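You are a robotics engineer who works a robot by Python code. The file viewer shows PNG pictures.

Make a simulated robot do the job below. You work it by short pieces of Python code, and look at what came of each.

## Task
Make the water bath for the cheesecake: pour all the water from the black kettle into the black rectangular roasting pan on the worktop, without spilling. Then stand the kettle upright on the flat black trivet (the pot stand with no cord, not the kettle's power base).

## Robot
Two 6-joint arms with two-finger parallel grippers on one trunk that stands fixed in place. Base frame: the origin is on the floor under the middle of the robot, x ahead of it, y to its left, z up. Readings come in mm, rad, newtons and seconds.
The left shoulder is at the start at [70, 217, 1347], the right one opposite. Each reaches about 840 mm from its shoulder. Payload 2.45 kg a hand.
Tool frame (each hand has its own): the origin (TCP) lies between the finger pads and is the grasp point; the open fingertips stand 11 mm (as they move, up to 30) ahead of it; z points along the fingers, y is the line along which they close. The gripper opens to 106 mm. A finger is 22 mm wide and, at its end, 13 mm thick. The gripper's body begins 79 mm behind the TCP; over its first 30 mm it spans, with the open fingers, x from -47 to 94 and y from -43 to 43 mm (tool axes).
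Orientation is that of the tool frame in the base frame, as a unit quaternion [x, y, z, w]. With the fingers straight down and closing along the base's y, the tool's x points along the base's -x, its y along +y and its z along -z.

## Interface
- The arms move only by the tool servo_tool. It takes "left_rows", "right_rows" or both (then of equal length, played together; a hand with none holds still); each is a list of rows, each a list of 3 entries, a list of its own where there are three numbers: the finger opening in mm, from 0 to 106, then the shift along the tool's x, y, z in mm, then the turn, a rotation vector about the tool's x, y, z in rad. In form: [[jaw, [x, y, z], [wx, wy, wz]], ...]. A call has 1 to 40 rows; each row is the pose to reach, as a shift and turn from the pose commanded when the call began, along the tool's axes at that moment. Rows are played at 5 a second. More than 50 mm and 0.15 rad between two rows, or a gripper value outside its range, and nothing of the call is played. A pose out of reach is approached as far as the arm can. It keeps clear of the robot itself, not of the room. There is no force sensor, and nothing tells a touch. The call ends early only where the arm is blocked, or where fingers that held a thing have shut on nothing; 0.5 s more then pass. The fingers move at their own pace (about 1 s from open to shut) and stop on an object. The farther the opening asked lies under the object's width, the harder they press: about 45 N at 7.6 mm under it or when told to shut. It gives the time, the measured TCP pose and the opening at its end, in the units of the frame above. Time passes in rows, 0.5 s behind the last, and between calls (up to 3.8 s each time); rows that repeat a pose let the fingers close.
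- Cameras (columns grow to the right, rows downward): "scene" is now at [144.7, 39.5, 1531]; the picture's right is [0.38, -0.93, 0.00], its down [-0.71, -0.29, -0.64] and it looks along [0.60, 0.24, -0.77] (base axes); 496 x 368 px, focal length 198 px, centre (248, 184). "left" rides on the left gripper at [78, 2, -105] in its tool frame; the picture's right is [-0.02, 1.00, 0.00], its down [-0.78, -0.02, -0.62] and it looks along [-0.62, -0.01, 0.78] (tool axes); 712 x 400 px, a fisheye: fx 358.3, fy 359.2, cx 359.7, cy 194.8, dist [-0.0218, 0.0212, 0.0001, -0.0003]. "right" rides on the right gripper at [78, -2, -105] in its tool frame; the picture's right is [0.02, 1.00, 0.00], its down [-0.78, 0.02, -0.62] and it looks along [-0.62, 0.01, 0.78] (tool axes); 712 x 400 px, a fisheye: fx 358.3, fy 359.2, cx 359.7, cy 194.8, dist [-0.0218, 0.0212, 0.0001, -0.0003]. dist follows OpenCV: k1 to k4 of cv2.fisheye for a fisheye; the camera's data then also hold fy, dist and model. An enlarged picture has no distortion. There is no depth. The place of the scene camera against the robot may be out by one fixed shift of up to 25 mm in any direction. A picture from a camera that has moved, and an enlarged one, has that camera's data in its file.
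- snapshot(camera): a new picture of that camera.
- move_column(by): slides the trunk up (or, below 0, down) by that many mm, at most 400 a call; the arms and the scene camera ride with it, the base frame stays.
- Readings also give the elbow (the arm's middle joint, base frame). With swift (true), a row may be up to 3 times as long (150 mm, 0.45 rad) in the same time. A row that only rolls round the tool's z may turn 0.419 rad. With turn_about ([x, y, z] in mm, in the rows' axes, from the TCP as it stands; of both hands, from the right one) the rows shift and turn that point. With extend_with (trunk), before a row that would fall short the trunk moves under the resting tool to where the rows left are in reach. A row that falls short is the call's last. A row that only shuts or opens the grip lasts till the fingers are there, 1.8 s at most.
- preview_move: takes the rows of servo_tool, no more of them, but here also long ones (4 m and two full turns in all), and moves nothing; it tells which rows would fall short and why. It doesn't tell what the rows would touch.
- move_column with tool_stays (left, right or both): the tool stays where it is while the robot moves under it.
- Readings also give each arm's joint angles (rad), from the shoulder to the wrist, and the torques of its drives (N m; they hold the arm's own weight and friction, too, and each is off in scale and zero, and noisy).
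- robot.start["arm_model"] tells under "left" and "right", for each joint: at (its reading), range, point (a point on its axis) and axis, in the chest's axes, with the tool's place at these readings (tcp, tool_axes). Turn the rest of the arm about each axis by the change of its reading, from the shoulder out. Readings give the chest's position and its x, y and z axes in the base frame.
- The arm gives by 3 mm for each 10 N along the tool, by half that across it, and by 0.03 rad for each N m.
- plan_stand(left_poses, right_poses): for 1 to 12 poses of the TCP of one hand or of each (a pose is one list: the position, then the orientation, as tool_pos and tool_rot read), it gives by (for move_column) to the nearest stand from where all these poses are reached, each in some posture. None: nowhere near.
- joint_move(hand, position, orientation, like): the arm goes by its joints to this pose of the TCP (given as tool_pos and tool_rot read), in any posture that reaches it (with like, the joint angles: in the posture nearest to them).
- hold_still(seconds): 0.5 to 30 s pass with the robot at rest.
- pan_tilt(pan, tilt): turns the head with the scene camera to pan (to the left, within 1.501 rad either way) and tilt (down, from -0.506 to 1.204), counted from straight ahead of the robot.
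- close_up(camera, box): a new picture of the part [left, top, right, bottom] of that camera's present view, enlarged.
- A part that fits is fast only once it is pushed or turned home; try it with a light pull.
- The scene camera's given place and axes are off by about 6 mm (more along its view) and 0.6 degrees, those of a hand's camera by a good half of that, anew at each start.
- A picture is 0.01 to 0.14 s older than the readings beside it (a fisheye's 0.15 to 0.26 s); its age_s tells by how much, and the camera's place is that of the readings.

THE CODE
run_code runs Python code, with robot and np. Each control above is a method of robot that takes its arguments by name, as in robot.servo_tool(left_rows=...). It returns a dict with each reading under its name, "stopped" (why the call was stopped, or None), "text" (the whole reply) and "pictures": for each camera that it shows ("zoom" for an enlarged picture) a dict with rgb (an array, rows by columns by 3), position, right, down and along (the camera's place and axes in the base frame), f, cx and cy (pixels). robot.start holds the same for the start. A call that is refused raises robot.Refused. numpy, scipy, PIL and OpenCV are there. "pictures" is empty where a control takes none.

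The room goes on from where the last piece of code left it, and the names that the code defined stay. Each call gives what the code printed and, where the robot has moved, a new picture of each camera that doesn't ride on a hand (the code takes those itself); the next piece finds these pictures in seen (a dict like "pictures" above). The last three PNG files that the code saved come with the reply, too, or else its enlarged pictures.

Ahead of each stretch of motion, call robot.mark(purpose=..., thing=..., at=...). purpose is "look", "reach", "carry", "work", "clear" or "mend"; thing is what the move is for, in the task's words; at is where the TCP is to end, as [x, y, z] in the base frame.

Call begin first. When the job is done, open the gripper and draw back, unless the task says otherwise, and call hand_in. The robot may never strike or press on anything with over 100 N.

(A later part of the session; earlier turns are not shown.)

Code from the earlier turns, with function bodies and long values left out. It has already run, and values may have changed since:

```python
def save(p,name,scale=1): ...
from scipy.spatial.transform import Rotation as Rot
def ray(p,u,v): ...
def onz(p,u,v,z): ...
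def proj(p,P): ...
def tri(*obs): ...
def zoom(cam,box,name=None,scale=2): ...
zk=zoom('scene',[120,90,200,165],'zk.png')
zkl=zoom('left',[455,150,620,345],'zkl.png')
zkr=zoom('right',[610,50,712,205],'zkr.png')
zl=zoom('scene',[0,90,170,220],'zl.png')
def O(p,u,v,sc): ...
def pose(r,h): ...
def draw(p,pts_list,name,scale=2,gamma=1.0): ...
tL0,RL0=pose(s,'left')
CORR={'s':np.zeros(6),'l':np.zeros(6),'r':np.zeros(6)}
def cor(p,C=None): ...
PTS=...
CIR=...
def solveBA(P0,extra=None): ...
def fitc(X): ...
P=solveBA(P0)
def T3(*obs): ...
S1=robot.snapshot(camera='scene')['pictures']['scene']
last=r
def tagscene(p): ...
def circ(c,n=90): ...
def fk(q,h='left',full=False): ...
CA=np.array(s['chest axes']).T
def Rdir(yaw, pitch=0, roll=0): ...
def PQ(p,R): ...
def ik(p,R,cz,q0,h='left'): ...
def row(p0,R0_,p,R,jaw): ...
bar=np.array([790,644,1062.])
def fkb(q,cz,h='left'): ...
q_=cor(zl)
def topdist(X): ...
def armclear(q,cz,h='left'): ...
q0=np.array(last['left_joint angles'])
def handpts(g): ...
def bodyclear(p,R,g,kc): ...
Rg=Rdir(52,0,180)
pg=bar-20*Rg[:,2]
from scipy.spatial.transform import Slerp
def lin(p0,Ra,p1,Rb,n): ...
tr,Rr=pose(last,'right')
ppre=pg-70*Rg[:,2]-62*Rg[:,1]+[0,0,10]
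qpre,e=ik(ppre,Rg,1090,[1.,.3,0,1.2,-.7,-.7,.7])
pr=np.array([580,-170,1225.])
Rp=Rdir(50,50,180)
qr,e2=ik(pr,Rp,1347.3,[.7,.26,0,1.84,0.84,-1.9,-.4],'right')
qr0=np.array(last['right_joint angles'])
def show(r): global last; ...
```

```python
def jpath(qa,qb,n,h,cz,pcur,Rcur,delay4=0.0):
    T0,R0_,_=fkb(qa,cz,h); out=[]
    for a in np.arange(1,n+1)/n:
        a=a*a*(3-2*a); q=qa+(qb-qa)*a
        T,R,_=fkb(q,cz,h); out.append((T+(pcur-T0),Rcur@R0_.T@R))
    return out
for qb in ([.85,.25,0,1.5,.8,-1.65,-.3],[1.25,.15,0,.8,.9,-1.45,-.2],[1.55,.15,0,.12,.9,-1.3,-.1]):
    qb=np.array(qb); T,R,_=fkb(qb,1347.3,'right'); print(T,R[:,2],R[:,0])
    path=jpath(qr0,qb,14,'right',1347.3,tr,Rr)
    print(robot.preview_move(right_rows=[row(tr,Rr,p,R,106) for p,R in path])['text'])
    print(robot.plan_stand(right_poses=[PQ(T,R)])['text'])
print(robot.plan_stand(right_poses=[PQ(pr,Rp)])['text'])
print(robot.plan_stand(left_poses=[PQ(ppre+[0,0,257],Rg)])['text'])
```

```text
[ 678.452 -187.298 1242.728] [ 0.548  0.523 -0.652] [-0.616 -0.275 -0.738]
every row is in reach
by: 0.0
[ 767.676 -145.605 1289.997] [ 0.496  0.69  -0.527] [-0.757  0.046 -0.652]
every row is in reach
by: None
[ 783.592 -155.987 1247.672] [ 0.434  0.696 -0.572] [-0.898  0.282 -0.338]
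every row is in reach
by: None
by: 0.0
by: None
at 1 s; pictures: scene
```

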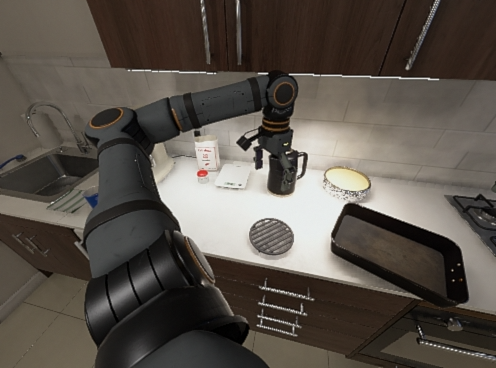

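```python
qb=np.array([.75,.33,0,1.65,.85,-1.7,-.4]); T,R,_=fkb(qb,1347.3,'right'); print(T,R[:,2],R[:,0])
path=jpath(qr0,qb,14,'right',1347.3,tr,Rr)
rr=[row(tr,Rr,p,R,106) for p,R in path]; lr=[[30,[0,0,0],[0,0,0]]]*len(rr)
pv=robot.preview_move(right_rows=rr,left_rows=lr)['text']; print(pv)
ppre=pg-55*Rg[:,2]-25*Rg[:,1]+[0,0,12]
qpre,e=ik(ppre,Rg,1090,[1.,.3,0,1.2,-.7,-.7,.7]); print(ppre,qpre,e,armclear(qpre,1090),bodyclear(ppre,Rg,30,P['kc']))
if pv.startswith('every'):
    robot.mark(purpose='clear',thing='roasting pan (right hand out of the way)',at=T.round().tolist())
    r=robot.servo_tool(right_rows=rr,left_rows=lr); print(r['text'])
    robot.mark(purpose='reach',thing='black kettle',at=pg.round().tolist())
    ph=ppre+[0,0,r['chest position'][2]-1090]
    r=robot.joint_move(hand='left',position=ph.tolist(),orientation=PQ(ph,Rg)[3:],like=qpre.tolist()); show(r)
```

```text
[ 643.557 -205.572 1228.687] [ 0.535  0.49  -0.688] [-0.546 -0.42  -0.725]
every row is in reach
[ 763.526  569.508 1074.   ] [ 1.051  0.351  0.     0.899 -0.93  -0.766  0.975] 1.4105195937098422e-13 27.581285764309584 (np.float64(34.7), array([11., 28., 29.]))
time: 5.5
left_tool_pos: [394.6, 425.3, 1249.3]
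left_tool_rot: [0.0, 1.0, 0.0, -0.001]
left_finger_gap: 30.4
left_joint angles: [0.255, 1.735, 0.0, 1.934, 1.813, -1.751, 0.365]
left_joint torques: [8.08, 10.9, -0.01, -1.17, 0.02, 0.05, -0.03]
left_elbow: [83.7, 510.6, 1401.7]
right_tool_pos: [638.8, -207.0, 1227.3]
right_tool_rot: [-0.308, 0.866, 0.155, 0.363]
right_finger_gap: 106.3
right_joint angles: [0.737, 0.335, 0.0, 1.669, 0.857, -1.698, -0.393]
right_joint torques: [17.54, 3.18, -1.17, 5.27, 0.43, 0.83, 0.04]
right_elbow: [282.8, -316.2, 1161.4]
left joints allow a turn about the tool's z of: [3.316, -2.618]
right joints allow a turn about the tool's z of: [3.316, -2.618]
trunk travel left (down, up): [-820.0, 120.0]
chest position: [4.1, 0.8, 1346.7]
chest axes: [[1.0, 0.0, -0.0028], [0.0, 1.0, -0.0008], [0.0028, 0.0008, 1.0]]
head pan, tilt: [1.002, 0.648]
Traceback (most recent call last):
  File "code18", line 13, in <module>
    r=robot.joint_move(hand='left',position=ph.tolist(),orientation=PQ(ph,Rg)[3:],like=qpre.tolist()); show(r)
Refused: it found no way there; nothing moved
at 6 s; pictures: scene
```

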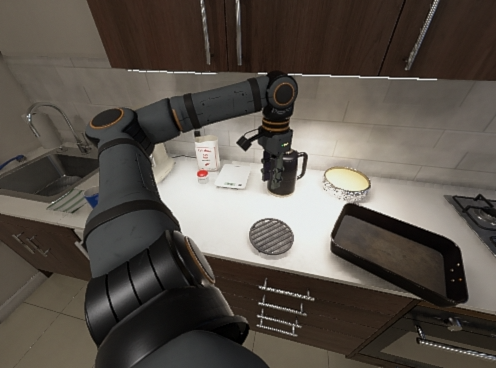

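```python
last=r
def setchest(r):
    global CA,CXY
    CA=np.array(r['chest axes']).T; CXY=np.array(r['chest position'][:2])
setchest(last)
OFF=np.zeros(3)
def fkb(q,cz,h='left'):
    T,R,pts=fk(q,h,True); c=np.r_[CXY,cz]+OFF
    return CA@T+c,CA@R,pts@CA.T+c
tl,Rl=pose(last,'left'); q0=np.array(last['left_joint angles']); cz=last['chest position'][2]
OFF=tl-fkb(q0,cz)[0]; print(OFF, pose(last,'right')[0]-fkb(last['right_joint angles'],cz,'right')[0])
def steps(rows):
    a=[[0,[0,0,0],[0,0,0]]]+rows
    return max(np.linalg.norm(np.subtract(a[i+1][1],a[i][1])) for i in range(len(rows))).round(1),round(max((Rot.from_rotvec(a[i][2]).inv()*Rot.from_rotvec(a[i+1][2])).magnitude() for i in range(len(rows))),3)
path=jpath(q0,qpre,26,'left',cz,tl,Rl)
lr=[row(tl,Rl,p,R,30) for p,R in path]; print(steps(lr))
print(robot.preview_move(left_rows=lr)['text'])
for p,R in path: print(p.round(),R[:,2].round(2),R[:,0].round(2))
```

```text
[ 2.619  2.124 -0.834] [ 0.47  -0.231 -1.14 ]
(np.float64(33.7), 0.137)
left hand would fall short: row 6 (row 6: the arm can't take that pose from this posture; short by 9.0 mm and 0.035 rad; another posture of the arm reaches the last pose; with extend_with the robot looks for a place from which the rows are in reach)
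[ 397.  427. 1250.] [ 0.01  0.   -1.  ] [-1.   -0.01 -0.01]
[ 406.  434. 1250.] [ 0.05  0.01 -1.  ] [-1.   -0.03 -0.05]
[ 419.  444. 1252.] [ 0.1   0.02 -0.99] [-0.99 -0.06 -0.1 ]
[ 435.  458. 1254.] [ 0.17  0.04 -0.98] [-0.98 -0.11 -0.17]
[ 455.  475. 1258.] [ 0.25  0.07 -0.97] [-0.95 -0.16 -0.26]
[ 475.  497. 1263.] [ 0.33  0.11 -0.94] [-0.91 -0.22 -0.35]
[ 497.  520. 1268.] [ 0.41  0.16 -0.9 ] [-0.85 -0.29 -0.44]
[ 517.  547. 1274.] [ 0.49  0.22 -0.85] [-0.77 -0.35 -0.53]
[ 536.  574. 1280.] [ 0.55  0.28 -0.79] [-0.68 -0.4  -0.62]
[ 553.  601. 1284.] [ 0.59  0.35 -0.73] [-0.58 -0.44 -0.69]
[ 569.  626. 1288.] [ 0.62  0.43 -0.66] [-0.48 -0.47 -0.75]
[ 583.  648. 1289.] [ 0.63  0.5  -0.6 ] [-0.38 -0.48 -0.79]
[ 596.  666. 1290.] [ 0.62  0.57 -0.54] [-0.28 -0.48 -0.83]
[ 609.  679. 1289.] [ 0.61  0.63 -0.48] [-0.2  -0.46 -0.87]
[ 623.  685. 1289.] [ 0.59  0.68 -0.42] [-0.14 -0.43 -0.89]
[ 638.  686. 1289.] [ 0.58  0.73 -0.37] [-0.09 -0.39 -0.92]
[ 654.  682. 1290.] [ 0.57  0.76 -0.31] [-0.06 -0.34 -0.94]
[ 671.  672. 1293.] [ 0.56  0.79 -0.26] [-0.03 -0.29 -0.96]
[ 688.  659. 1298.] [ 0.56  0.8  -0.21] [-0.02 -0.24 -0.97]
[ 704.  643. 1304.] [ 0.56  0.81 -0.16] [-0.01 -0.19 -0.98]
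[ 720.  625. 1310.] [ 0.57  0.81 -0.12] [-0.01 -0.14 -0.99]
[ 734.  607. 1317.] [ 0.58  0.81 -0.08] [-0.01 -0.09 -1.  ]
[ 746.  592. 1323.] [ 0.6   0.8  -0.05] [-0.   -0.06 -1.  ]
[ 755.  579. 1328.] [ 0.61  0.79 -0.02] [-0.   -0.03 -1.  ]
[ 760.  570. 1331.] [ 0.61  0.79 -0.01] [-0.   -0.01 -1.  ]
[ 762.  567. 1333.] [ 0.62  0.79 -0.  ] [-0. -0. -1.]
at 6 s; pictures: scene
```

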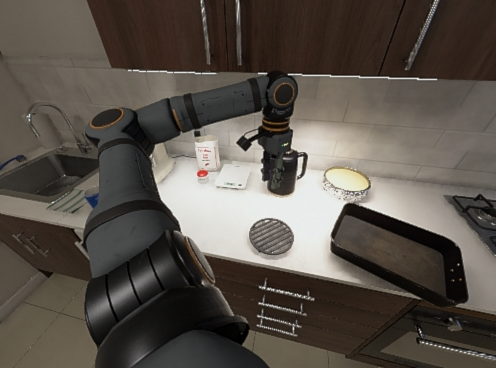

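```python
def bez(qa,qm,qb,n,cz,pcur,Rcur,h='left'):
    T0,R0_,_=fkb(qa,cz,h); out=[]
    for a in np.arange(1,n+1)/n:
        a=0.6*a*a*(3-2*a)+0.4*a; q=(1-a)**2*qa+2*a*(1-a)*qm+a*a*qb
        T,R,_=fkb(q,cz,h); out.append((T+(pcur-T0)*(1-a),Rot.from_rotvec(Rot.from_matrix(Rcur@R0_.T).as_rotvec()*(1-a)).as_matrix()@R))
    return out
qpre,e=ik(ppre,Rg,1090,qpre); print(qpre,e)
cands={}
for i,qm in enumerate(([.65,.9,0,1.9,.45,-1.4,.6],[.6,.7,0,1.9,.3,-1.5,.6],[.5,.8,0,1.7,.3,-1.4,.6],[.7,.8,0,1.7,.3,-1.5,.6],[.6,1.0,0,1.6,.45,-1.3,.6])):
    for n in (22,26):
        path=bez(q0,np.array(qm),qpre,n,cz,tl,Rl); lr=[row(tl,Rl,p,R,30) for p,R in path]
        X=np.array([p for p,R in path]); d=(X[-1]-tl)/np.linalg.norm(X[-1]-tl)
        cands[i,n]=(path,lr)
        print(i,n,steps(lr),'bulge',np.linalg.norm(np.cross(X-tl,d),axis=1).max().round(),'zmin',X[:,2].min().round(),robot.preview_move(left_rows=lr)['text'][:150])
```

```text
[ 1.059  0.352  0.     0.879 -0.939 -0.757  0.988] 5.263397894944293e-13
0 22 (np.float64(32.1), 0.145) bulge 83.0 zmin 1247.0 every row is in reach
0 26 (np.float64(27.2), 0.123) bulge 83.0 zmin 1247.0 every row is in reach
1 22 (np.float64(30.0), 0.14) bulge 49.0 zmin 1237.0 every row is in reach
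1 26 (np.float64(25.4), 0.119) bulge 49.0 zmin 1237.0 every row is in reach
2 22 (np.float64(30.4), 0.134) bulge 102.0 zmin 1233.0 every row is in reach
2 26 (np.float64(25.7), 0.113) bulge 102.0 zmin 1233.0 every row is in reach
3 22 (np.float64(31.1), 0.139) bulge 89.0 zmin 1248.0 every row is in reach
3 26 (np.float64(26.3), 0.117) bulge 89.0 zmin 1248.0 every row is in reach
4 22 (np.float64(33.1), 0.139) bulge 130.0 zmin 1249.0 every row is in reach
4 26 (np.float64(28.0), 0.118) bulge 130.0 zmin 1249.0 left hand would fall short: row 5 (row 5: the arm can't take that pose from this posture; short by 12.0 mm and 0.052 rad; another posture of the arm r
at 6 s; pictures: scene
```

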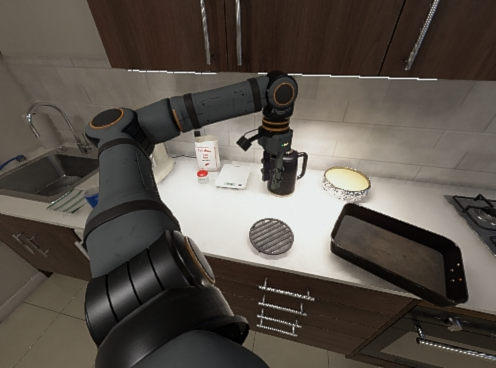

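```python
path,lr=cands[1,22]
robot.mark(purpose='reach',thing='black kettle',at=pg.round().tolist())
r=robot.servo_tool(left_rows=lr); show(r); print(path[-1][0]); print(r['text'][:300])
CMD=(path[-1][0].copy(),path[-1][1].copy())
zk2=tagscene(zoom('scene',[245,140,325,202],None)); draw(zk2,[],'zk2.png',2.5,0.6)
R1=robot.snapshot(camera='right')['pictures']['right']; R1['cam']='r'; R1['Rt']=pose(r,'right')[1]; save(R1,'R1.png',1.5)
```

```text
t 11.4 stopped None pos [ 759.6  568.3 1329.4] ypr [52.3   0.03 -0.25] gap 30.4 q [1.037, 0.354, 0.0, 0.927, -0.918, -0.778, 0.969] tau [18.57, 4.1, -0.1, 9.46, -0.76, 0.95, 0.0] elbow [324.1, 320.0, 1231.7] chest [5.2, 0.9, 1346.2]
[ 763.526  569.508 1330.7  ]
time: 11.4
left_tool_pos: [759.6, 568.3, 1329.4]
left_tool_rot: [-0.313, 0.634, 0.31, 0.635]
left_finger_gap: 30.4
left_joint angles: [1.037, 0.354, 0.0, 0.927, -0.918, -0.778, 0.969]
left_joint torques: [18.57, 4.1, -0.1, 9.46, -0.76, 0.95, 0.0]
left_elbow: [324.1, 320.0, 1231.7]
right_tool_pos: [6
at 11 s; pictures: scene, zk2.png, R1.png
```

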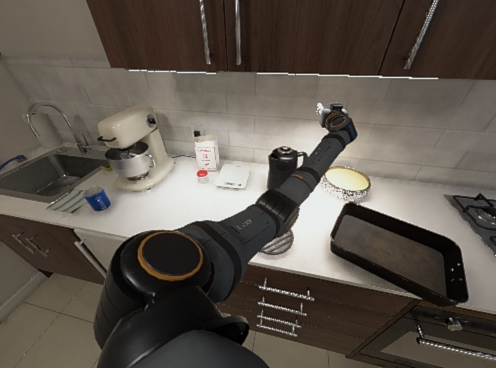

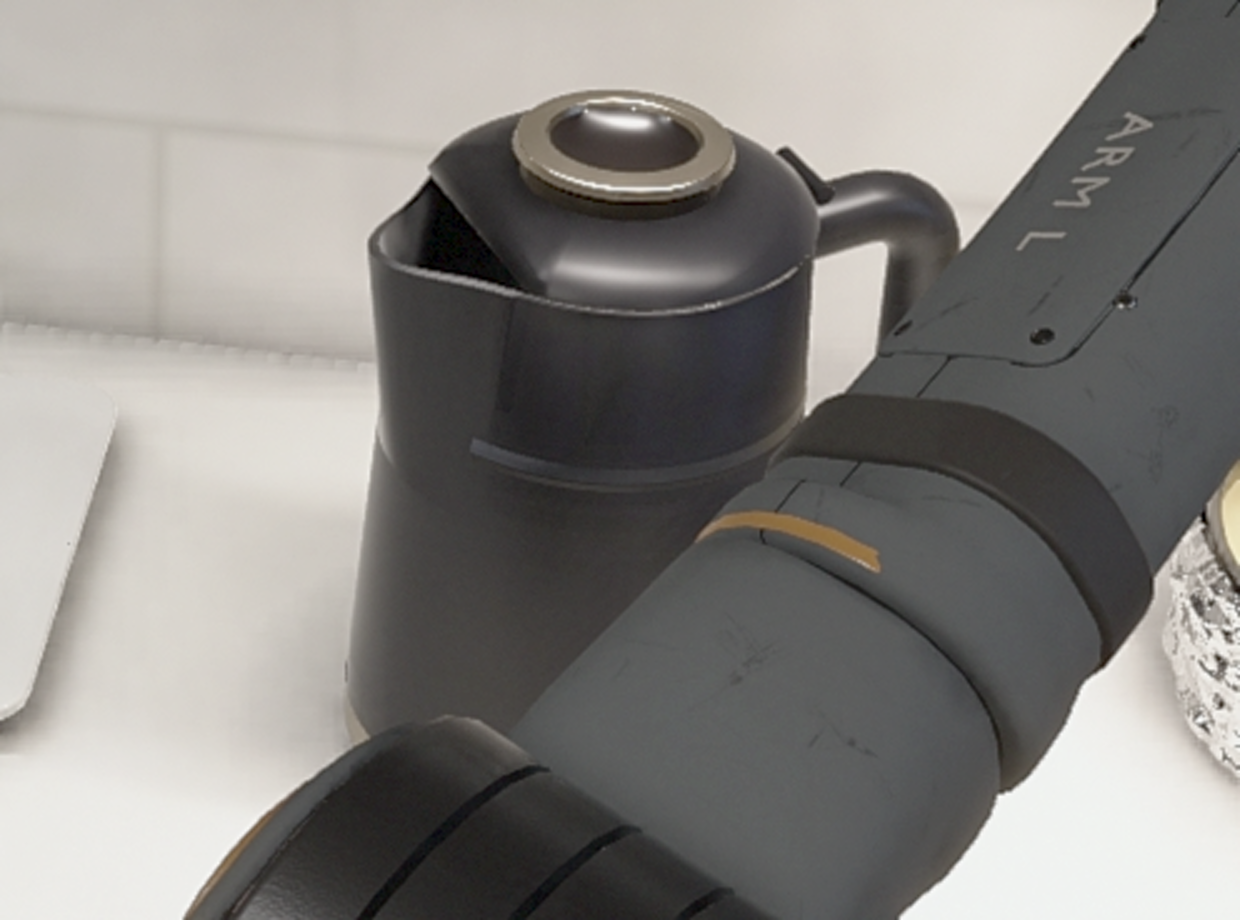

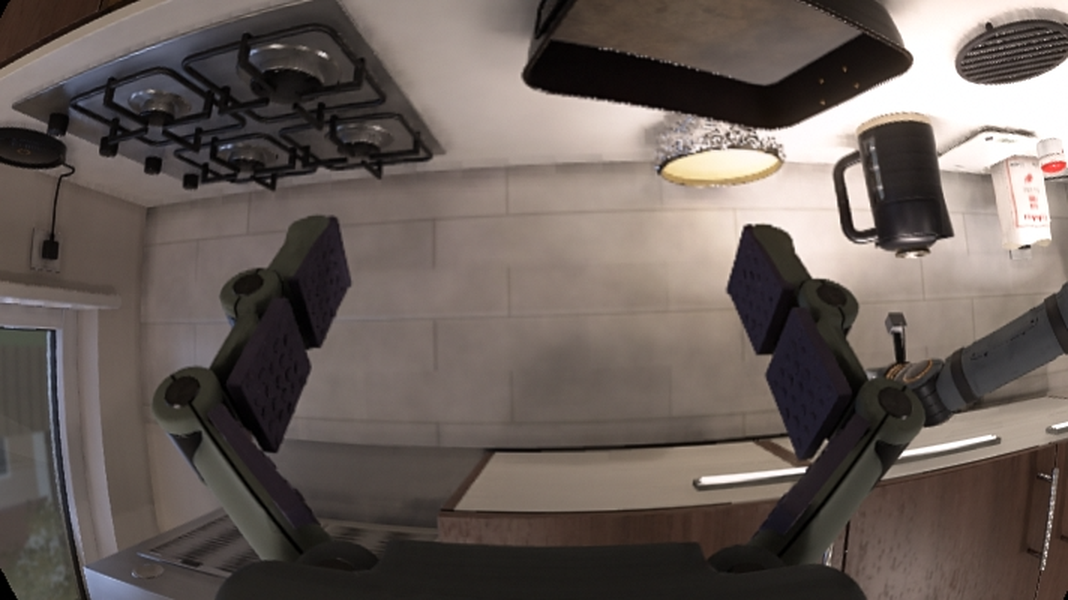

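```python
def hz(h,box=None,r=None):
    r=r or last
    z=robot.snapshot(camera=h)['pictures'][h] if box is None else robot.close_up(camera=h,box=box)['pictures']['zoom']
    z['cam']=h[0]; z['Rt']=pose(r,h)[1]; z['tcp']=pose(r,h)[0]; return z
zkr1=hz('right',[540,60,655,185])
draw(cor(zkr1),[circ(np.r_[P['kc'],P[k]]) for k in('base','seam','lid','knob')]+[np.array([[788.8,643.9,1084.6],[794,643.9,967.6]])],'zkr1.png',2,0.6)
print(zkr1['position'],zkr1['f'])
```

```text
[ 540.5 -291.3 1243.1] 1159.0
at 11 s; pictures: zkr1.png
```

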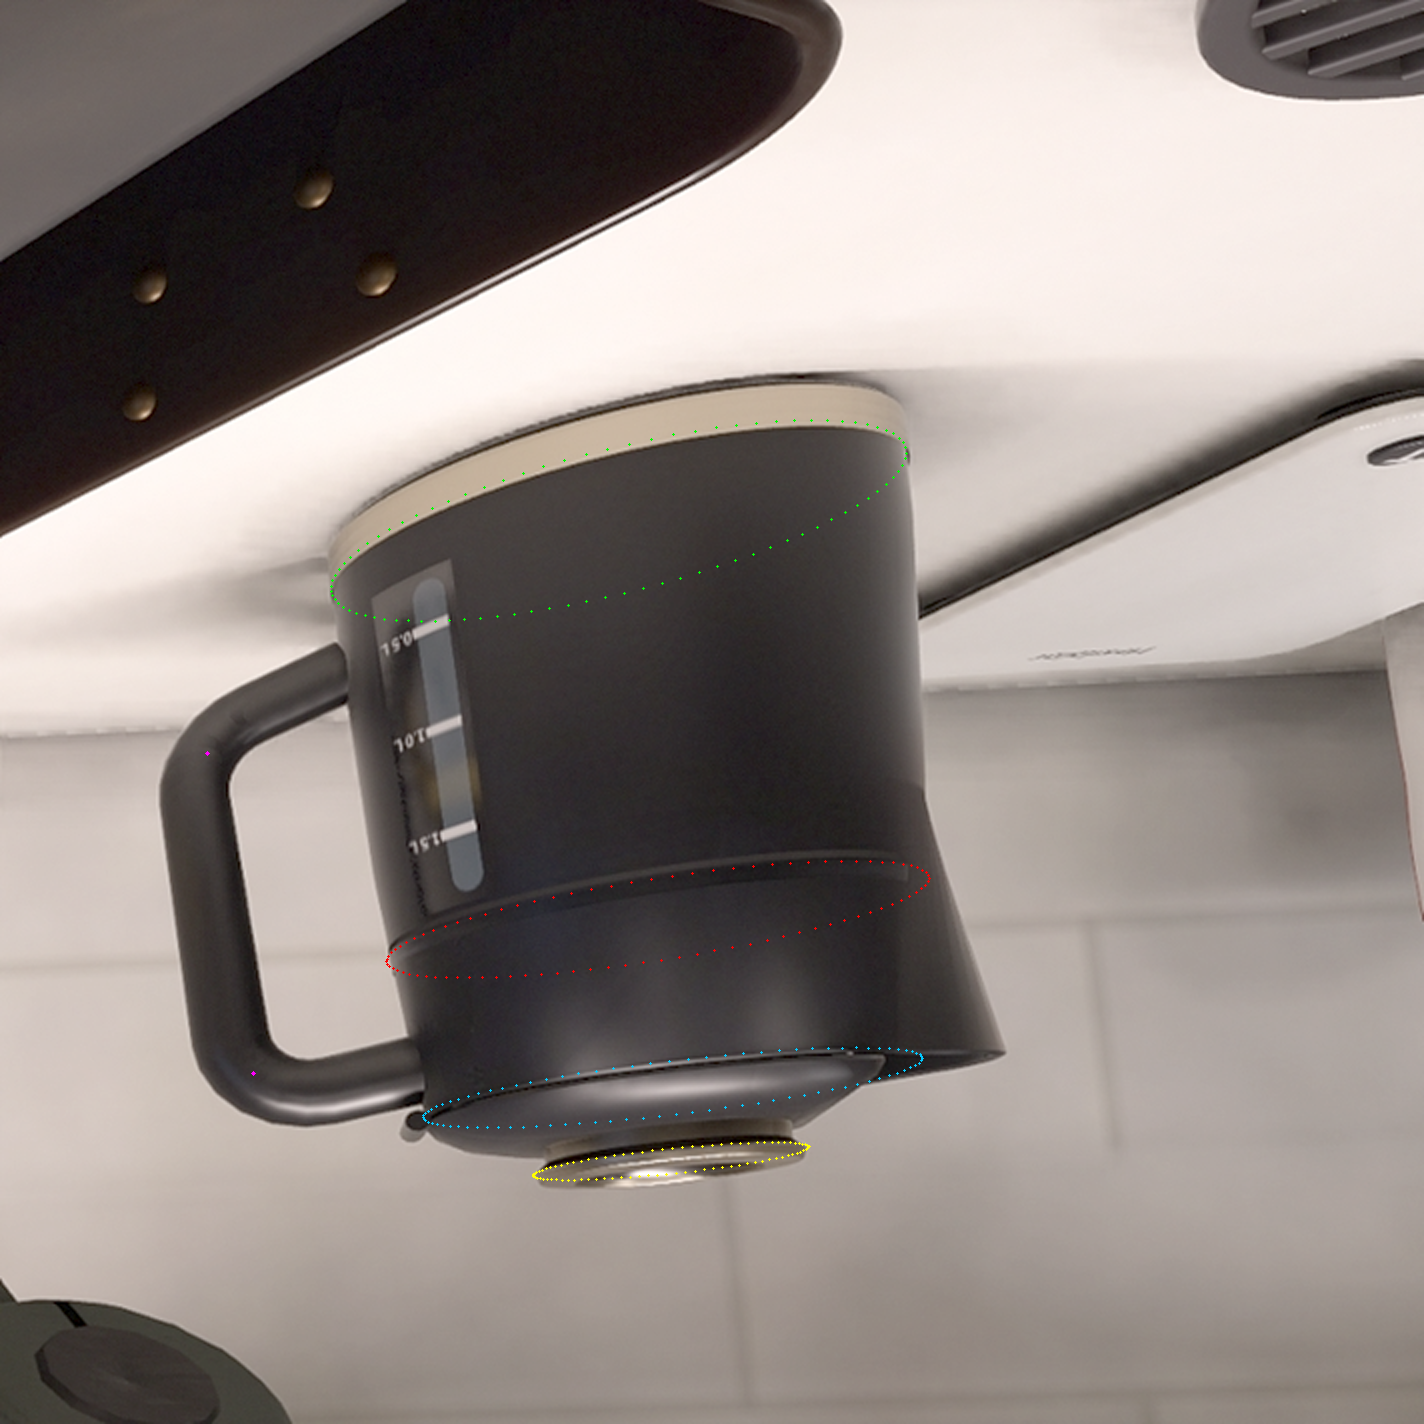

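```python
kc=P['kc'].copy(); ha=np.radians(-18.1); hd_=np.array([np.cos(ha),np.sin(ha),0]); nn=np.array([-hd_[1],hd_[0],0])
def inplane(p,u,v,sc,kc=kc,hd_=hd_):
    nn=np.array([-hd_[1],hd_[0],0])
    o,d=ray(cor(p),u/sc,v/sc); K=np.r_[kc,0]; X=o+d*((K-o)@nn)/(d@nn); return np.array([(X-K)@hd_,X[2]]).round(1)
for nm,uv in dict(inner=[(348,702),(245,757),(229,790),(250,910),(270,1035),(282,1053),(305,1060),(360,1048),(413,1038)],outer=[(335,642),(200,712),(160,795),(176,920),(195,1060),(240,1112),(310,1126),(400,1108)],body=[(350,720),(385,920),(405,1010),(412,1036)],spout=[(1005,1052),(925,795)]).items():
    print(nm,[tuple(inplane(zkr1,u,v,2).tolist()) for u,v in uv])
tl,Rl=pose(last,'left'); print(bodyclear(tl-[0,0,258],Rl,30,kc),armclear(np.array(last['left_joint angles']),1088))
robot.mark(purpose='reach',thing='black kettle',at=pg.round().tolist())
r=robot.move_column(by=-258); show(r)
L2=hz('left'); draw(cor(L2),[circ(np.r_[P['kc'],P[k]]) for k in('base','seam','lid','knob')]+[np.array([[788.8,643.9,1084.6],[790,644,1062],[794,643.9,967.6]])],'L2.png',2,0.6)
zkr2=hz('right',[500,130,700,330]); draw(zkr2,[],'zkr2.png',1.5,0.7)
```

```text
inner [(72.8, 958.0), (103.8, 971.2), (109.4, 982.1), (106.3, 1026.3), (103.8, 1071.5), (100.7, 1078.4), (94.3, 1081.7), (78.5, 1079.7), (63.5, 1078.4)]
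outer [(74.9, 935.9), (116.0, 952.1), (130.1, 979.8), (128.5, 1026.1), (126.4, 1077.3), (114.5, 1097.6), (94.6, 1105.0), (68.9, 1101.9)]
body [(72.7, 964.5), (68.2, 1036.4), (65.0, 1068.4), (63.7, 1077.6)]
spout [(-83.0, 1103.7), (-71.6, 1020.0)]
(np.float64(32.3), array([11., 28., 29.])) 25.17962447201849
t 15.1 stopped None pos [ 760.1  568.9 1073.4] ypr [52.37 -0.   -0.18] gap 30.4 q [1.042, 0.356, 0.0, 0.922, -0.92, -0.777, 0.97] tau [19.5, 3.06, -0.14, 9.05, -0.86, 1.03, 0.0] elbow [328.3, 319.4, 970.7] chest [3.8, -0.1, 1086.5]
at 15 s; pictures: scene, L2.png, zkr2.png
```

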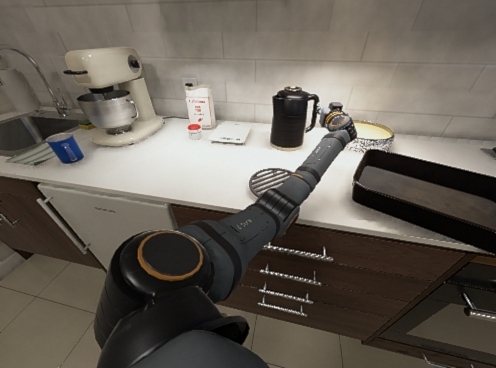

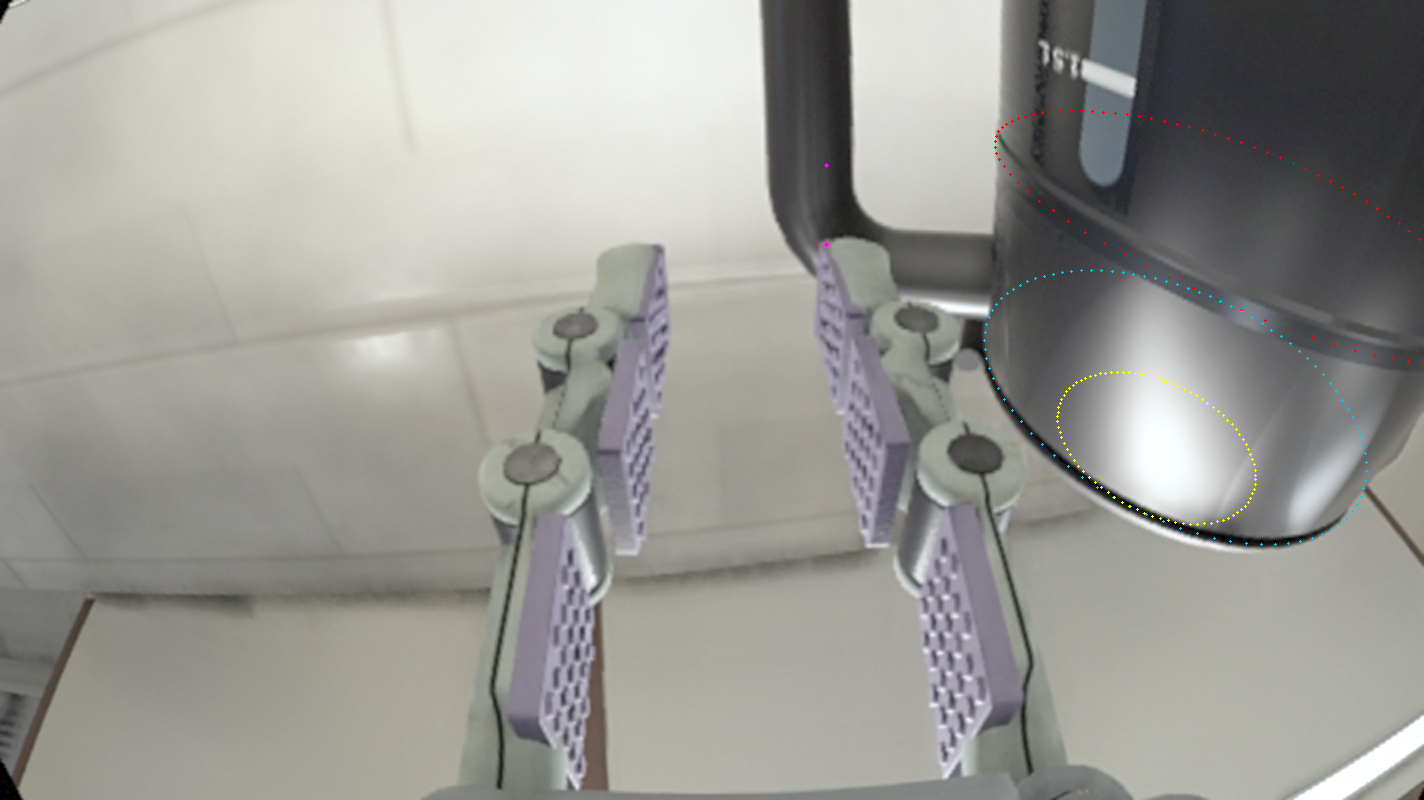

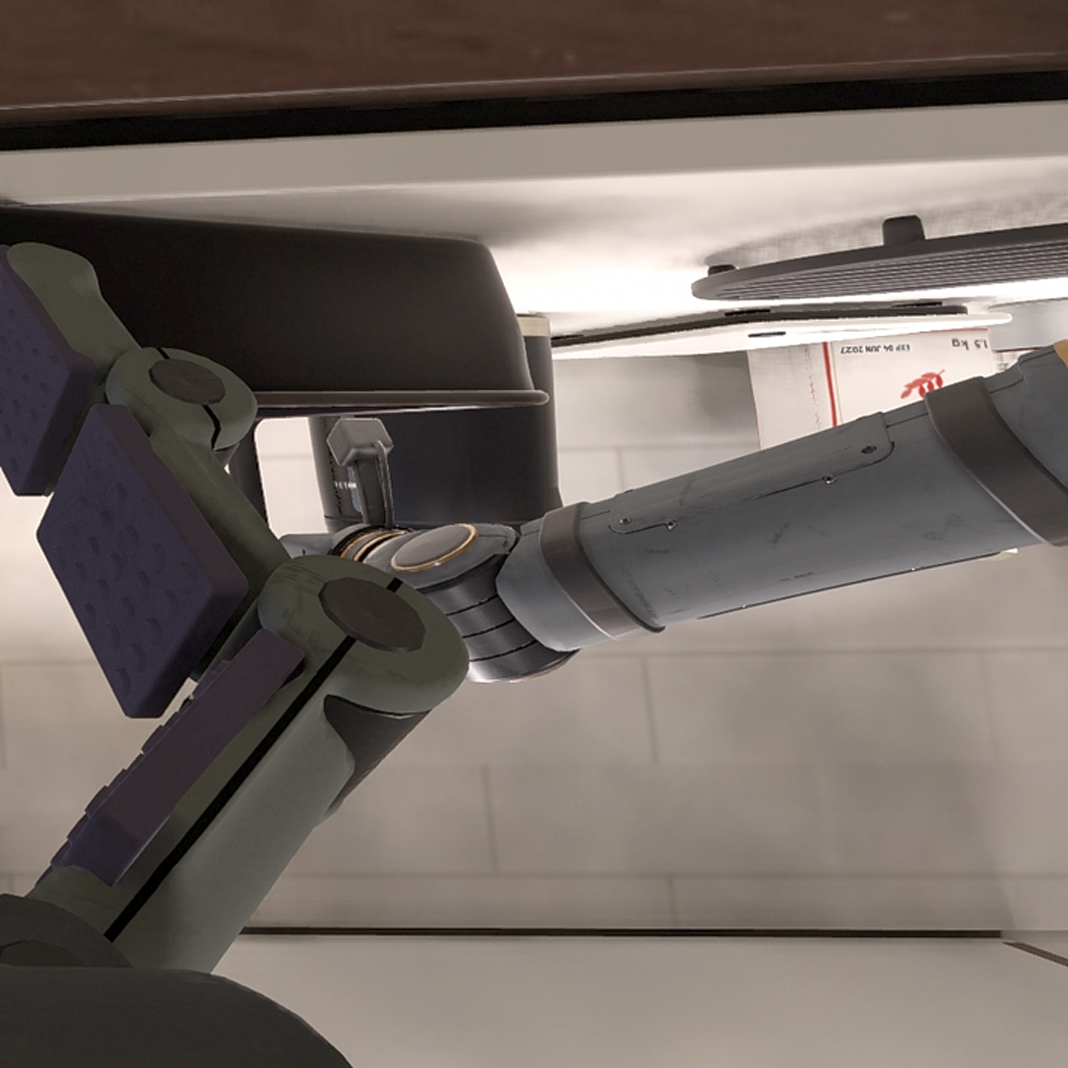

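```python
zL2=hz('left',[250,0,530,260]); draw(zL2,[],'zL2.png',2,0.7)
zk3=tagscene(zoom('scene',[260,80,360,155],None)); draw(zk3,[],'zk3.png',2.5,0.6)
```

```text
at 15 s; pictures: zL2.png, zk3.png
```

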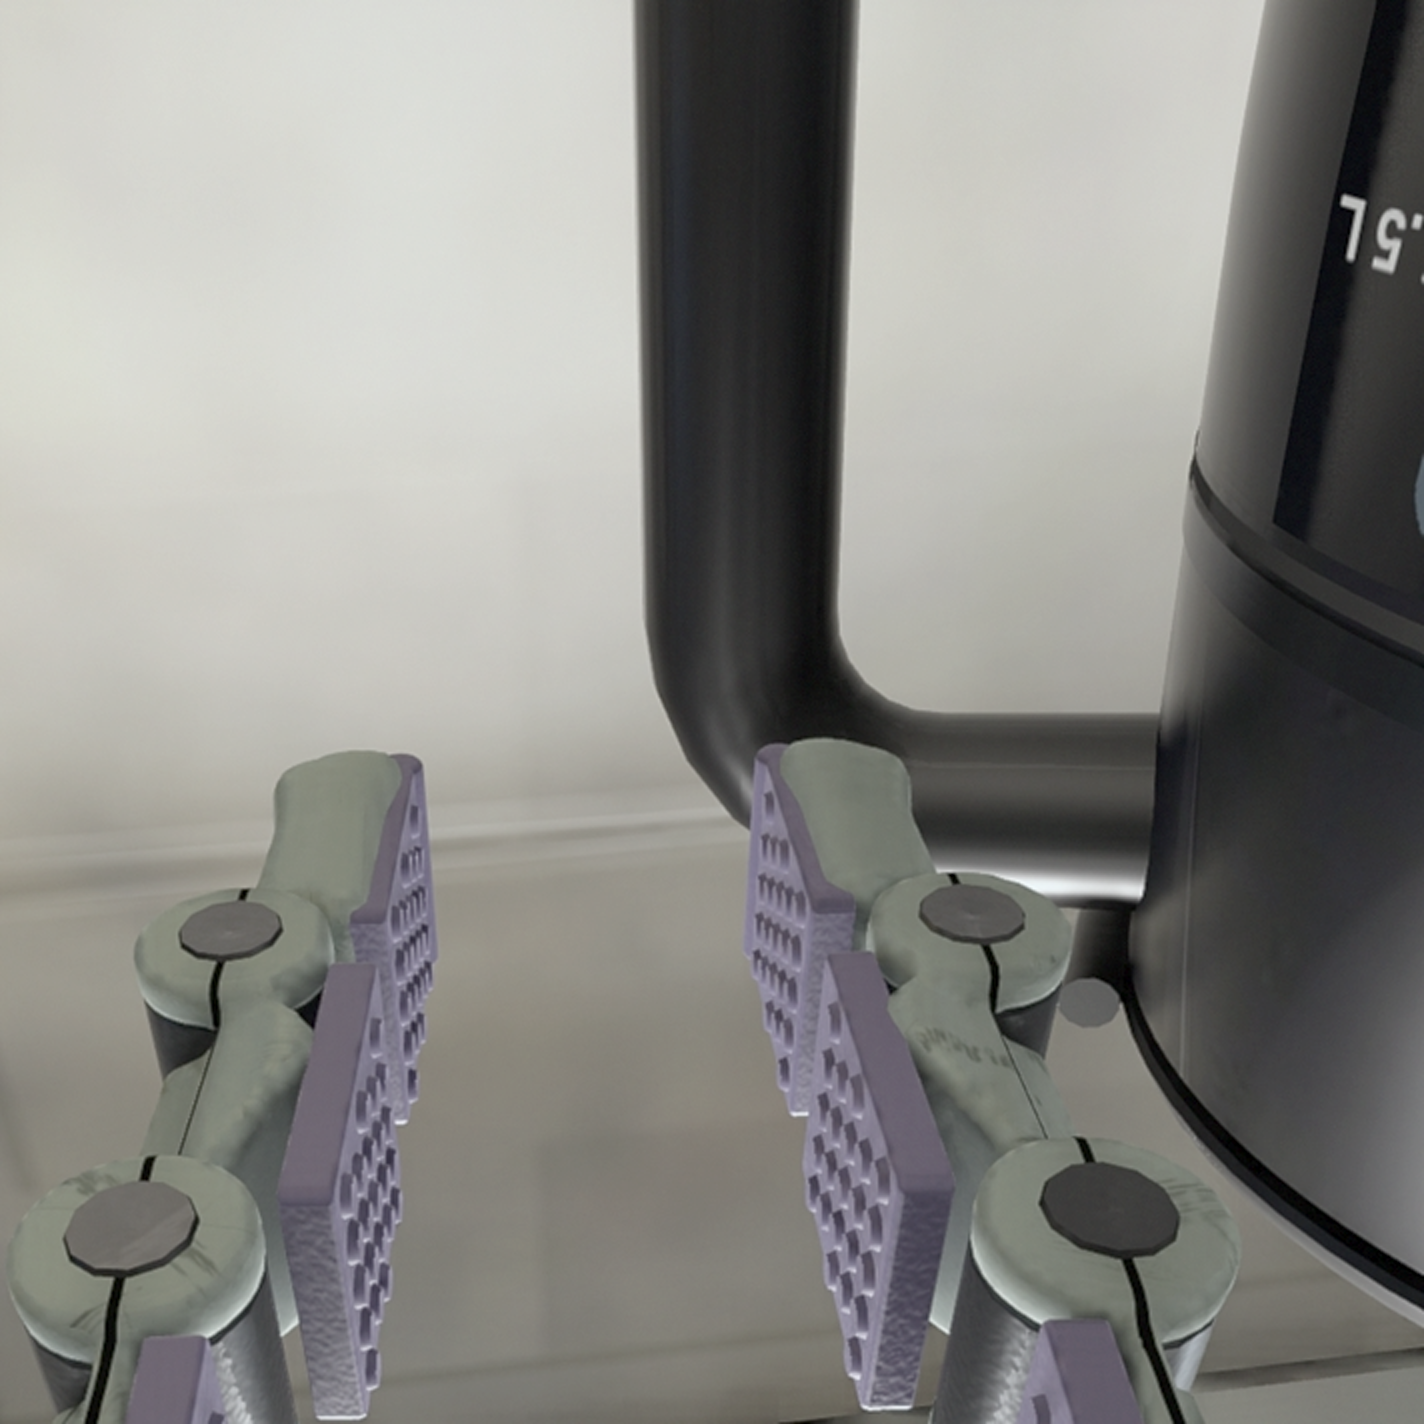

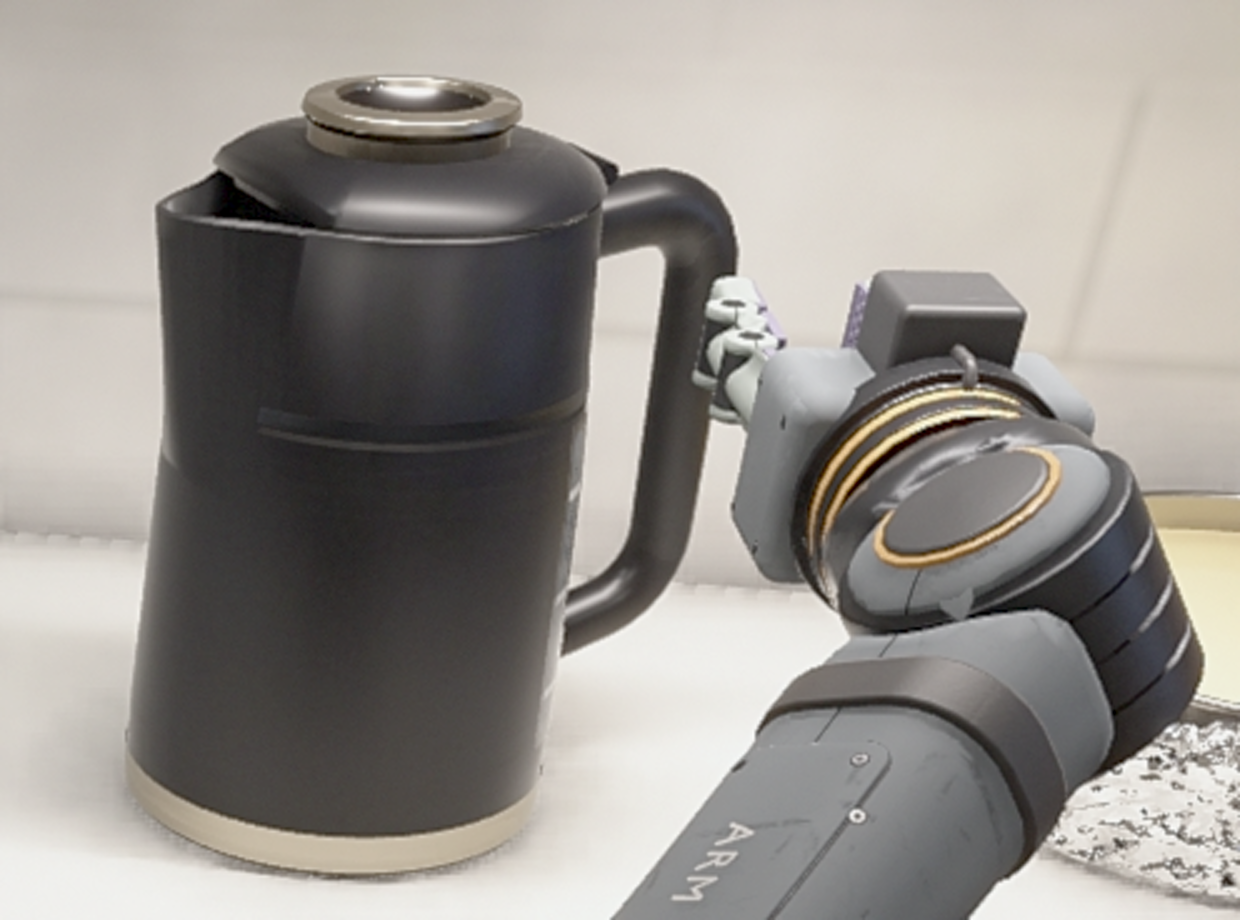

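```python
CIR['base'].append((zkr1,2,[(345,562),(400,527),(500,487),(600,457),(700,437),(800,427),(870,431)]))
CIR['lid'].append((zkr1,2,[(440,1108),(520,1087),(640,1067),(760,1054),(850,1052)]))
CIR['lid'].append((L2,2,[(995,378),(1040,437),(1100,483),(1180,523),(1260,537),(1330,522)]))
CIR['seam'].append((L2,2,[(1020,182),(1100,235),(1200,285),(1300,326),(1400,349)]))
PTS['r5'].append((zkr1,139,401,2)); PTS['r6'].append((zkr1,376,274,2))
PTS['m15']=[(zkr,752,840,2),(zkr1,474,827,2),(L2,1134,87,2)]
PTS['m15b']=[(zkr,744,872,2),(zkr1,444,836,2),(L2,1084,68,2)]
PTS['hinge']=[(zkr,1158,1114,2),(zkr1,417,1120,2),(zL2,1090,1002,2),(zk,570,138,2)]
BARS=[(zL2,2,[(633,20),(638,300),(644,560)],[(859,20),(848,300),(838,560)]),
(zkr1,2,[(165,835),(176,920),(190,1020)],[(236,830),(250,910),(266,1010)]),
(zkr,2,[(520,1104),(640,1168),(750,1226)],[(580,1037),(700,1095),(800,1143)]),
(zkl,2,[(250,865),(295,975),(335,1070)],[(345,868),(390,975),(420,1045)]),
(zk,2,[(655,200),(675,260),(692,310)],[(702,190),(720,245),(737,300)])]
t2,R2=pose(last,'left')
def extra(P,C):
    out=[]; b=P['bar']; A=np.array([b[0],b[1],1060]); D=np.array([b[2],b[3],100.]); D/=np.linalg.norm(D)
    for p,sc,e1,e2 in BARS:
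        dd=[]
        for e in(e1,e2):
            w=[]
            for u,v in e:
                o,d=ray(C(p),u/sc,v/sc); n=np.cross(d,D); n/=np.linalg.norm(n); w.append((A-o)@n)
            dd.append(np.array(w))
        sg=np.sign(dd[0].mean()-dd[1].mean()); sig=0.002*np.linalg.norm(A-o)
        out+=list((dd[0]-sg*b[4])/sig)+list((dd[1]+sg*b[4])/sig)
    for k,sg,u,v in[('fd2',-1,230,929),('fd2',1,972,913),('fm2',-1,131,1226),('fm2',1,1110,1208)]:
        X=np.r_[P['fd'][0],P[k]]*[1,sg,1]
        out+=list((proj(C(zL2),t2+R2@X)[0]-np.array([u,v])/2)/zL2['f']/0.002)
    out.append((P['fd'][1]-P['fd2'][0]-(106-30.4)/2)/0.7)
    return out
P0=dict(P); P0.update(bar=[794,643,-5,1.5,11],fd2=[28,-1],fm2=[29,-33])
for k in('m15','m15b','hinge'): P0[k]=T3(*PTS[k])[0]; print(k,T3(*PTS[k]))
P=solveBA(P0,extra)
for k,v in P.items(): print(k,v)
for k in'slr': CORR[k]=P[k]
kc=P['kc'].copy(); bar=np.r_[P['bar'][:2],1060]; d=bar[:2]-kc
print('handle dir',np.degrees(np.arctan2(d[1],d[0])),np.linalg.norm(d),'bar in tool',R2.T@(bar-t2))
h=(P['hinge']+P['lever'])/2; d=h[:2]-kc; print('hinge dir',np.degrees(np.arctan2(d[1],d[0])))
# finger outline in tool frame at x=11
for u,v in[(1070,935),(1240,1250),(910,790),(757,750),(420,760),(850,738),(810,905),(905,1190)]:
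    o,d=ray(cor(zL2),u/2,v/2); o=R2.T@(o-t2); d=R2.T@d; print((o+d*(10-o[0])/d[0]).round(1))
```

```text
m15 (array([ 714.5,  613.8, 1020. ]), [0.8, 1.4, 0.8])
m15b (array([ 723.9,  619.3, 1019.7]), [0.6, 1.3, 0.7])
hinge (array([ 743.8,  647.4, 1107.1]), [1.1, 1.1, 0.4, 0.3])
rms 0.4757671469474167 max 1.9552807405036945
s [-10.372 -10.083  10.711  -0.002   0.012   0.001]
l [-3.734 -4.419  4.934  0.     0.012  0.007]
r [ 0.115 -1.354 -2.127  0.003  0.004  0.001]
kc [684.914 679.515]
base [915.116  75.198]
lid [1104.627   62.172]
seam [1048.84    68.241]
knob [1128.29    34.478]
triv [449.957 458.347 915.461  81.466]
cake [966.506 502.599 965.048 106.83 ]
fd [ 12.205  65.872 -20.645]
fm [ 12.122  66.445 -52.88 ]
ft [10.64  53.843 10.216]
hob [1344.27   188.374  898.468]
r1 [861.82    8.836 959.069]
r2 [851.861  10.293 933.834]
r3 [806.473 -12.873 959.048]
r4 [814.148  -5.699 931.807]
r5 [722.583 351.183 959.049]
r6 [667.026 328.704 959.065]
t1 [530.509 454.958 918.213]
t2 [368.095 460.938 917.368]
lever [ 750.378  673.435 1108.702]
tare [506.086 799.414 920.087]
bar [795.055 644.774  -6.052  -1.073  11.331]
fd2 [28.782  0.447]
fm2 [ 29.583 -32.908]
m15 [ 713.538  613.475 1019.102]
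m15b [ 723.49   619.303 1019.059]
hinge [ 743.341  646.865 1106.493]
handle dir -17.506626229257197 115.49030333845982 bar in tool [13.343 18.686 81.431]
hinge dir -17.359994728491387
[10.  36.5  0.4]
[ 10.   37.3 -34.4]
[10.  28.7 25. ]
[10.  15.8 33.9]
[ 10.  -16.6  33.5]
[10. 25. 36.]
[10.  17.   5.7]
[ 10.   18.3 -28.6]
at 15 s; pictures: none, as the robot has not moved
```

```python
def sync(r):
    global OFF,cz,qn,tl,Rl
    setchest(r); cz=r['chest position'][2]; qn=np.array(r['left_joint angles']); tl,Rl=pose(r,'left')
    OFF=np.zeros(3); OFF=tl-fkb(qn,cz)[0]
sync(last); print(OFF)
T,R,pts=fkb(qn,cz); print(pts, Rot.from_matrix(R.T@Rl).as_rotvec())
D=pts[5]-pts[4]; D/=np.linalg.norm(D)
for u,v in[(620,492),(680,622),(880,412),(960,570),(1055,345),(1060,545)]:
    o,d=ray(cor(zkr2),u/1.5,v/1.5); n=np.cross(d,D); n/=np.linalg.norm(n); print(round((pts[4]-o)@n,1),end=' ')
print()
def trivclear(q,cz):
    T,R,pts=fkb(q,cz); L=np.linspace(0,1,12)[:,None]; X=np.r_[pts[3]+(pts[4]-pts[3])*L,pts[4]+(pts[5]-pts[4])*L]
    dr=np.maximum(np.linalg.norm(X[:,:2]-[450,458],axis=1)-90,0); return np.hypot(dr,X[:,2]-918).min().round()
def rz(a): return Rot.from_euler('z',a,degrees=True).as_matrix()
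for hd,pt,zb in((52,0,20),(50,0,20),(50,5,20),(51,5,21),(50,8,21),(49,10,21)):
    R=Rdir(hd,pt,180); p=bar-zb*R[:,2]; q,e=ik(p,R,cz,qn)
    C_=np.r_[kc,0]; a=-22; p2=C_+rz(a)@(p-C_); q2,e2=ik(p2,rz(a)@R,cz,qn)
    print(hd,pt,zb,q,round(e,2),bodyclear(p,R,30,kc)[0],'| turned',q2,round(e2,2),'edge(55)',round(armclear(q2,cz)),'triv axis',trivclear(q2,cz))
ze=tagscene(zoom('scene',[220,150,340,250],None)); draw(ze,[],'ze.png',2.5,0.6)
```

```text
[ 4.629  3.339 -2.493]
[[  74.332  148.339 1084.584]
 [  74.285  217.339 1084.73 ]
 [ 146.465  248.478 1042.498]
 [ 330.     321.173  969.508]
 [ 431.935  351.116  984.435]
 [ 627.38   397.216 1072.546]
 [ 660.982  440.758 1072.73 ]] [-0.002  0.004  0.002]
-30.4 29.8 -29.1 33.9 -32.7 33.0 
52 0 20 [ 1.42   0.399  0.     0.191 -1.419 -0.517  1.466] 0.78 4.4 | turned [ 0.875  0.599  0.     1.068 -0.082 -0.481  0.444] 0.0 edge(55) 3 triv axis 48.0
50 0 20 [ 1.308  0.417  0.     0.387 -1.195 -0.504  1.267] 0.0 2.3 | turned [ 0.869  0.618  0.     1.068  0.018 -0.461  0.369] 0.0 edge(55) 3 triv axis 48.0
50 5 20 [ 1.35   0.417  0.     0.376 -1.002 -0.545  1.072] 0.0 2.9 | turned [ 0.913  0.618  0.     1.065  0.097 -0.578  0.28 ] 0.0 edge(55) 12 triv axis 59.0
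51 5 21 [ 1.373  0.409  0.     0.337 -1.058 -0.555  1.121] 0.0 4.1 | turned [ 0.911  0.61   0.     1.073  0.053 -0.589  0.315] 0.0 edge(55) 12 triv axis 59.0
50 8 21 [ 1.381  0.417  0.     0.361 -0.909 -0.576  0.977] 0.0 3.4 | turned [ 0.94   0.617  0.     1.061  0.128 -0.649  0.241] 0.0 edge(55) 18 triv axis 66.0
49 10 21 [ 1.385  0.424  0.     0.378 -0.807 -0.591  0.878] 0.0 2.6 | turned [ 0.962  0.623  0.     1.049  0.182 -0.687  0.186] 0.0 edge(55) 23 triv axis 71.0
at 15 s; pictures: ze.png
```

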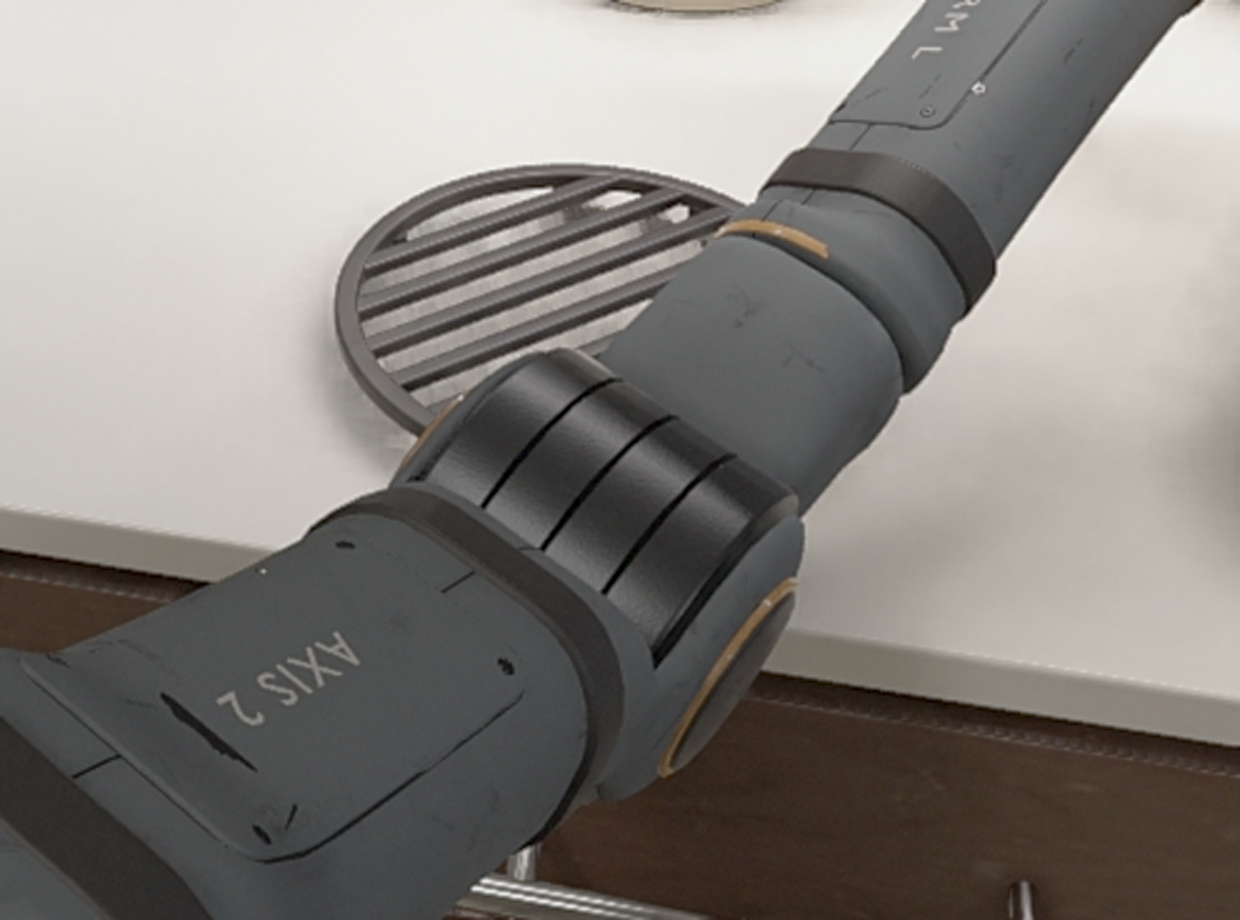

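```python
def ss(u): u=np.clip(u,0,1); return u*u*(3-2*u)
def play(path,jaws,go=True,check=True):
    sync(last)
    if np.isscalar(jaws): jaws=[jaws]*len(path)
    rows=[row(tl,Rl,p,R,j) for (p,R),j in zip(path,jaws)]
    pv=robot.preview_move(left_rows=rows)['text']; print('steps',steps(rows),pv)
    if go and pv.startswith('every'):
        r=robot.servo_tool(left_rows=rows); show(r); sync(r)
        print('err',(tl-path[-1][0]).round(1),Rot.from_matrix(Rl@path[-1][1].T).as_rotvec().round(3))
        if not r['text'].startswith('time'): print(r['text'][:400])
        return r
sync(last)
R1g=Rdir(50,8,180); b1=np.r_[bar[:2],1058]; p1g=b1-21*R1g[:,2]
d0=R1g.T@(tl-p1g); print(d0); sl=Slerp([0,1],Rot.from_matrix([Rl,R1g]))
n=11; path=[]; q=qn
for u in np.arange(1,n+1)/n:
    a=ss(u/0.5); b=ss(u)
    p=p1g+R1g@(d0*[1-a,1-a,1-b]); R=sl(a).as_matrix(); path.append((p,R))
    q,e=ik(p,R,cz,q); print((R.T@(b1-p)).round(1),bodyclear(p,R,30.4,kc)[0],q[3].round(2),round(e,2))
robot.mark(purpose='reach',thing='black kettle (handle)',at=p1g.round().tolist())
r=play(path,30)
zL3=hz('left',[250,0,560,300]); draw(cor(zL3),[circ(np.r_[kc,P['seam']]),circ([bar[0],bar[1],1047,11.3],30)],'zL3.png',2,0.7)
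```

```text
[ -4.034 -21.994 -60.95 ]
[13.8 17.1 80.1] 30.7 0.92 0.0
[10.2 13.2 76.4] 25.8 0.93 0.0
[ 6.   8.3 70.7] 18.7 0.92 0.0
[ 2.4  3.5 63.6] 11.3 0.89 0.0
[ 0.3  0.5 55.6] 5.9 0.84 0.0
[ 0.  -0.  47.3] 4.3 0.76 0.0
[ 0.   0.  39.3] 4.0 0.68 0.0
[ 0.  -0.  32.1] 4.5 0.59 0.0
[ 0.  -0.  26.3] 4.1 0.49 0.0
[ 0.  -0.  22.4] 3.2 0.4 0.0
[ 0. -0. 21.] 3.0 0.36 0.0
steps (np.float64(9.1), 0.039) every row is in reach
t 17.9 stopped None pos [ 784.4  628.2 1060.3] ypr [49.78  7.91 -0.09] gap 30.4 q [1.4, 0.414, 0.0, 0.316, -0.96, -0.553, 1.026] tau [20.36, 0.91, -0.01, 9.52, -0.53, 0.85, -0.08] elbow [345.0, 336.0, 1070.4] chest [4.0, 0.1, 1086.5]
err [ 2.7 -0.6 -0.6] [ 0.    -0.002 -0.004]
at 18 s; pictures: scene, zL3.png
```

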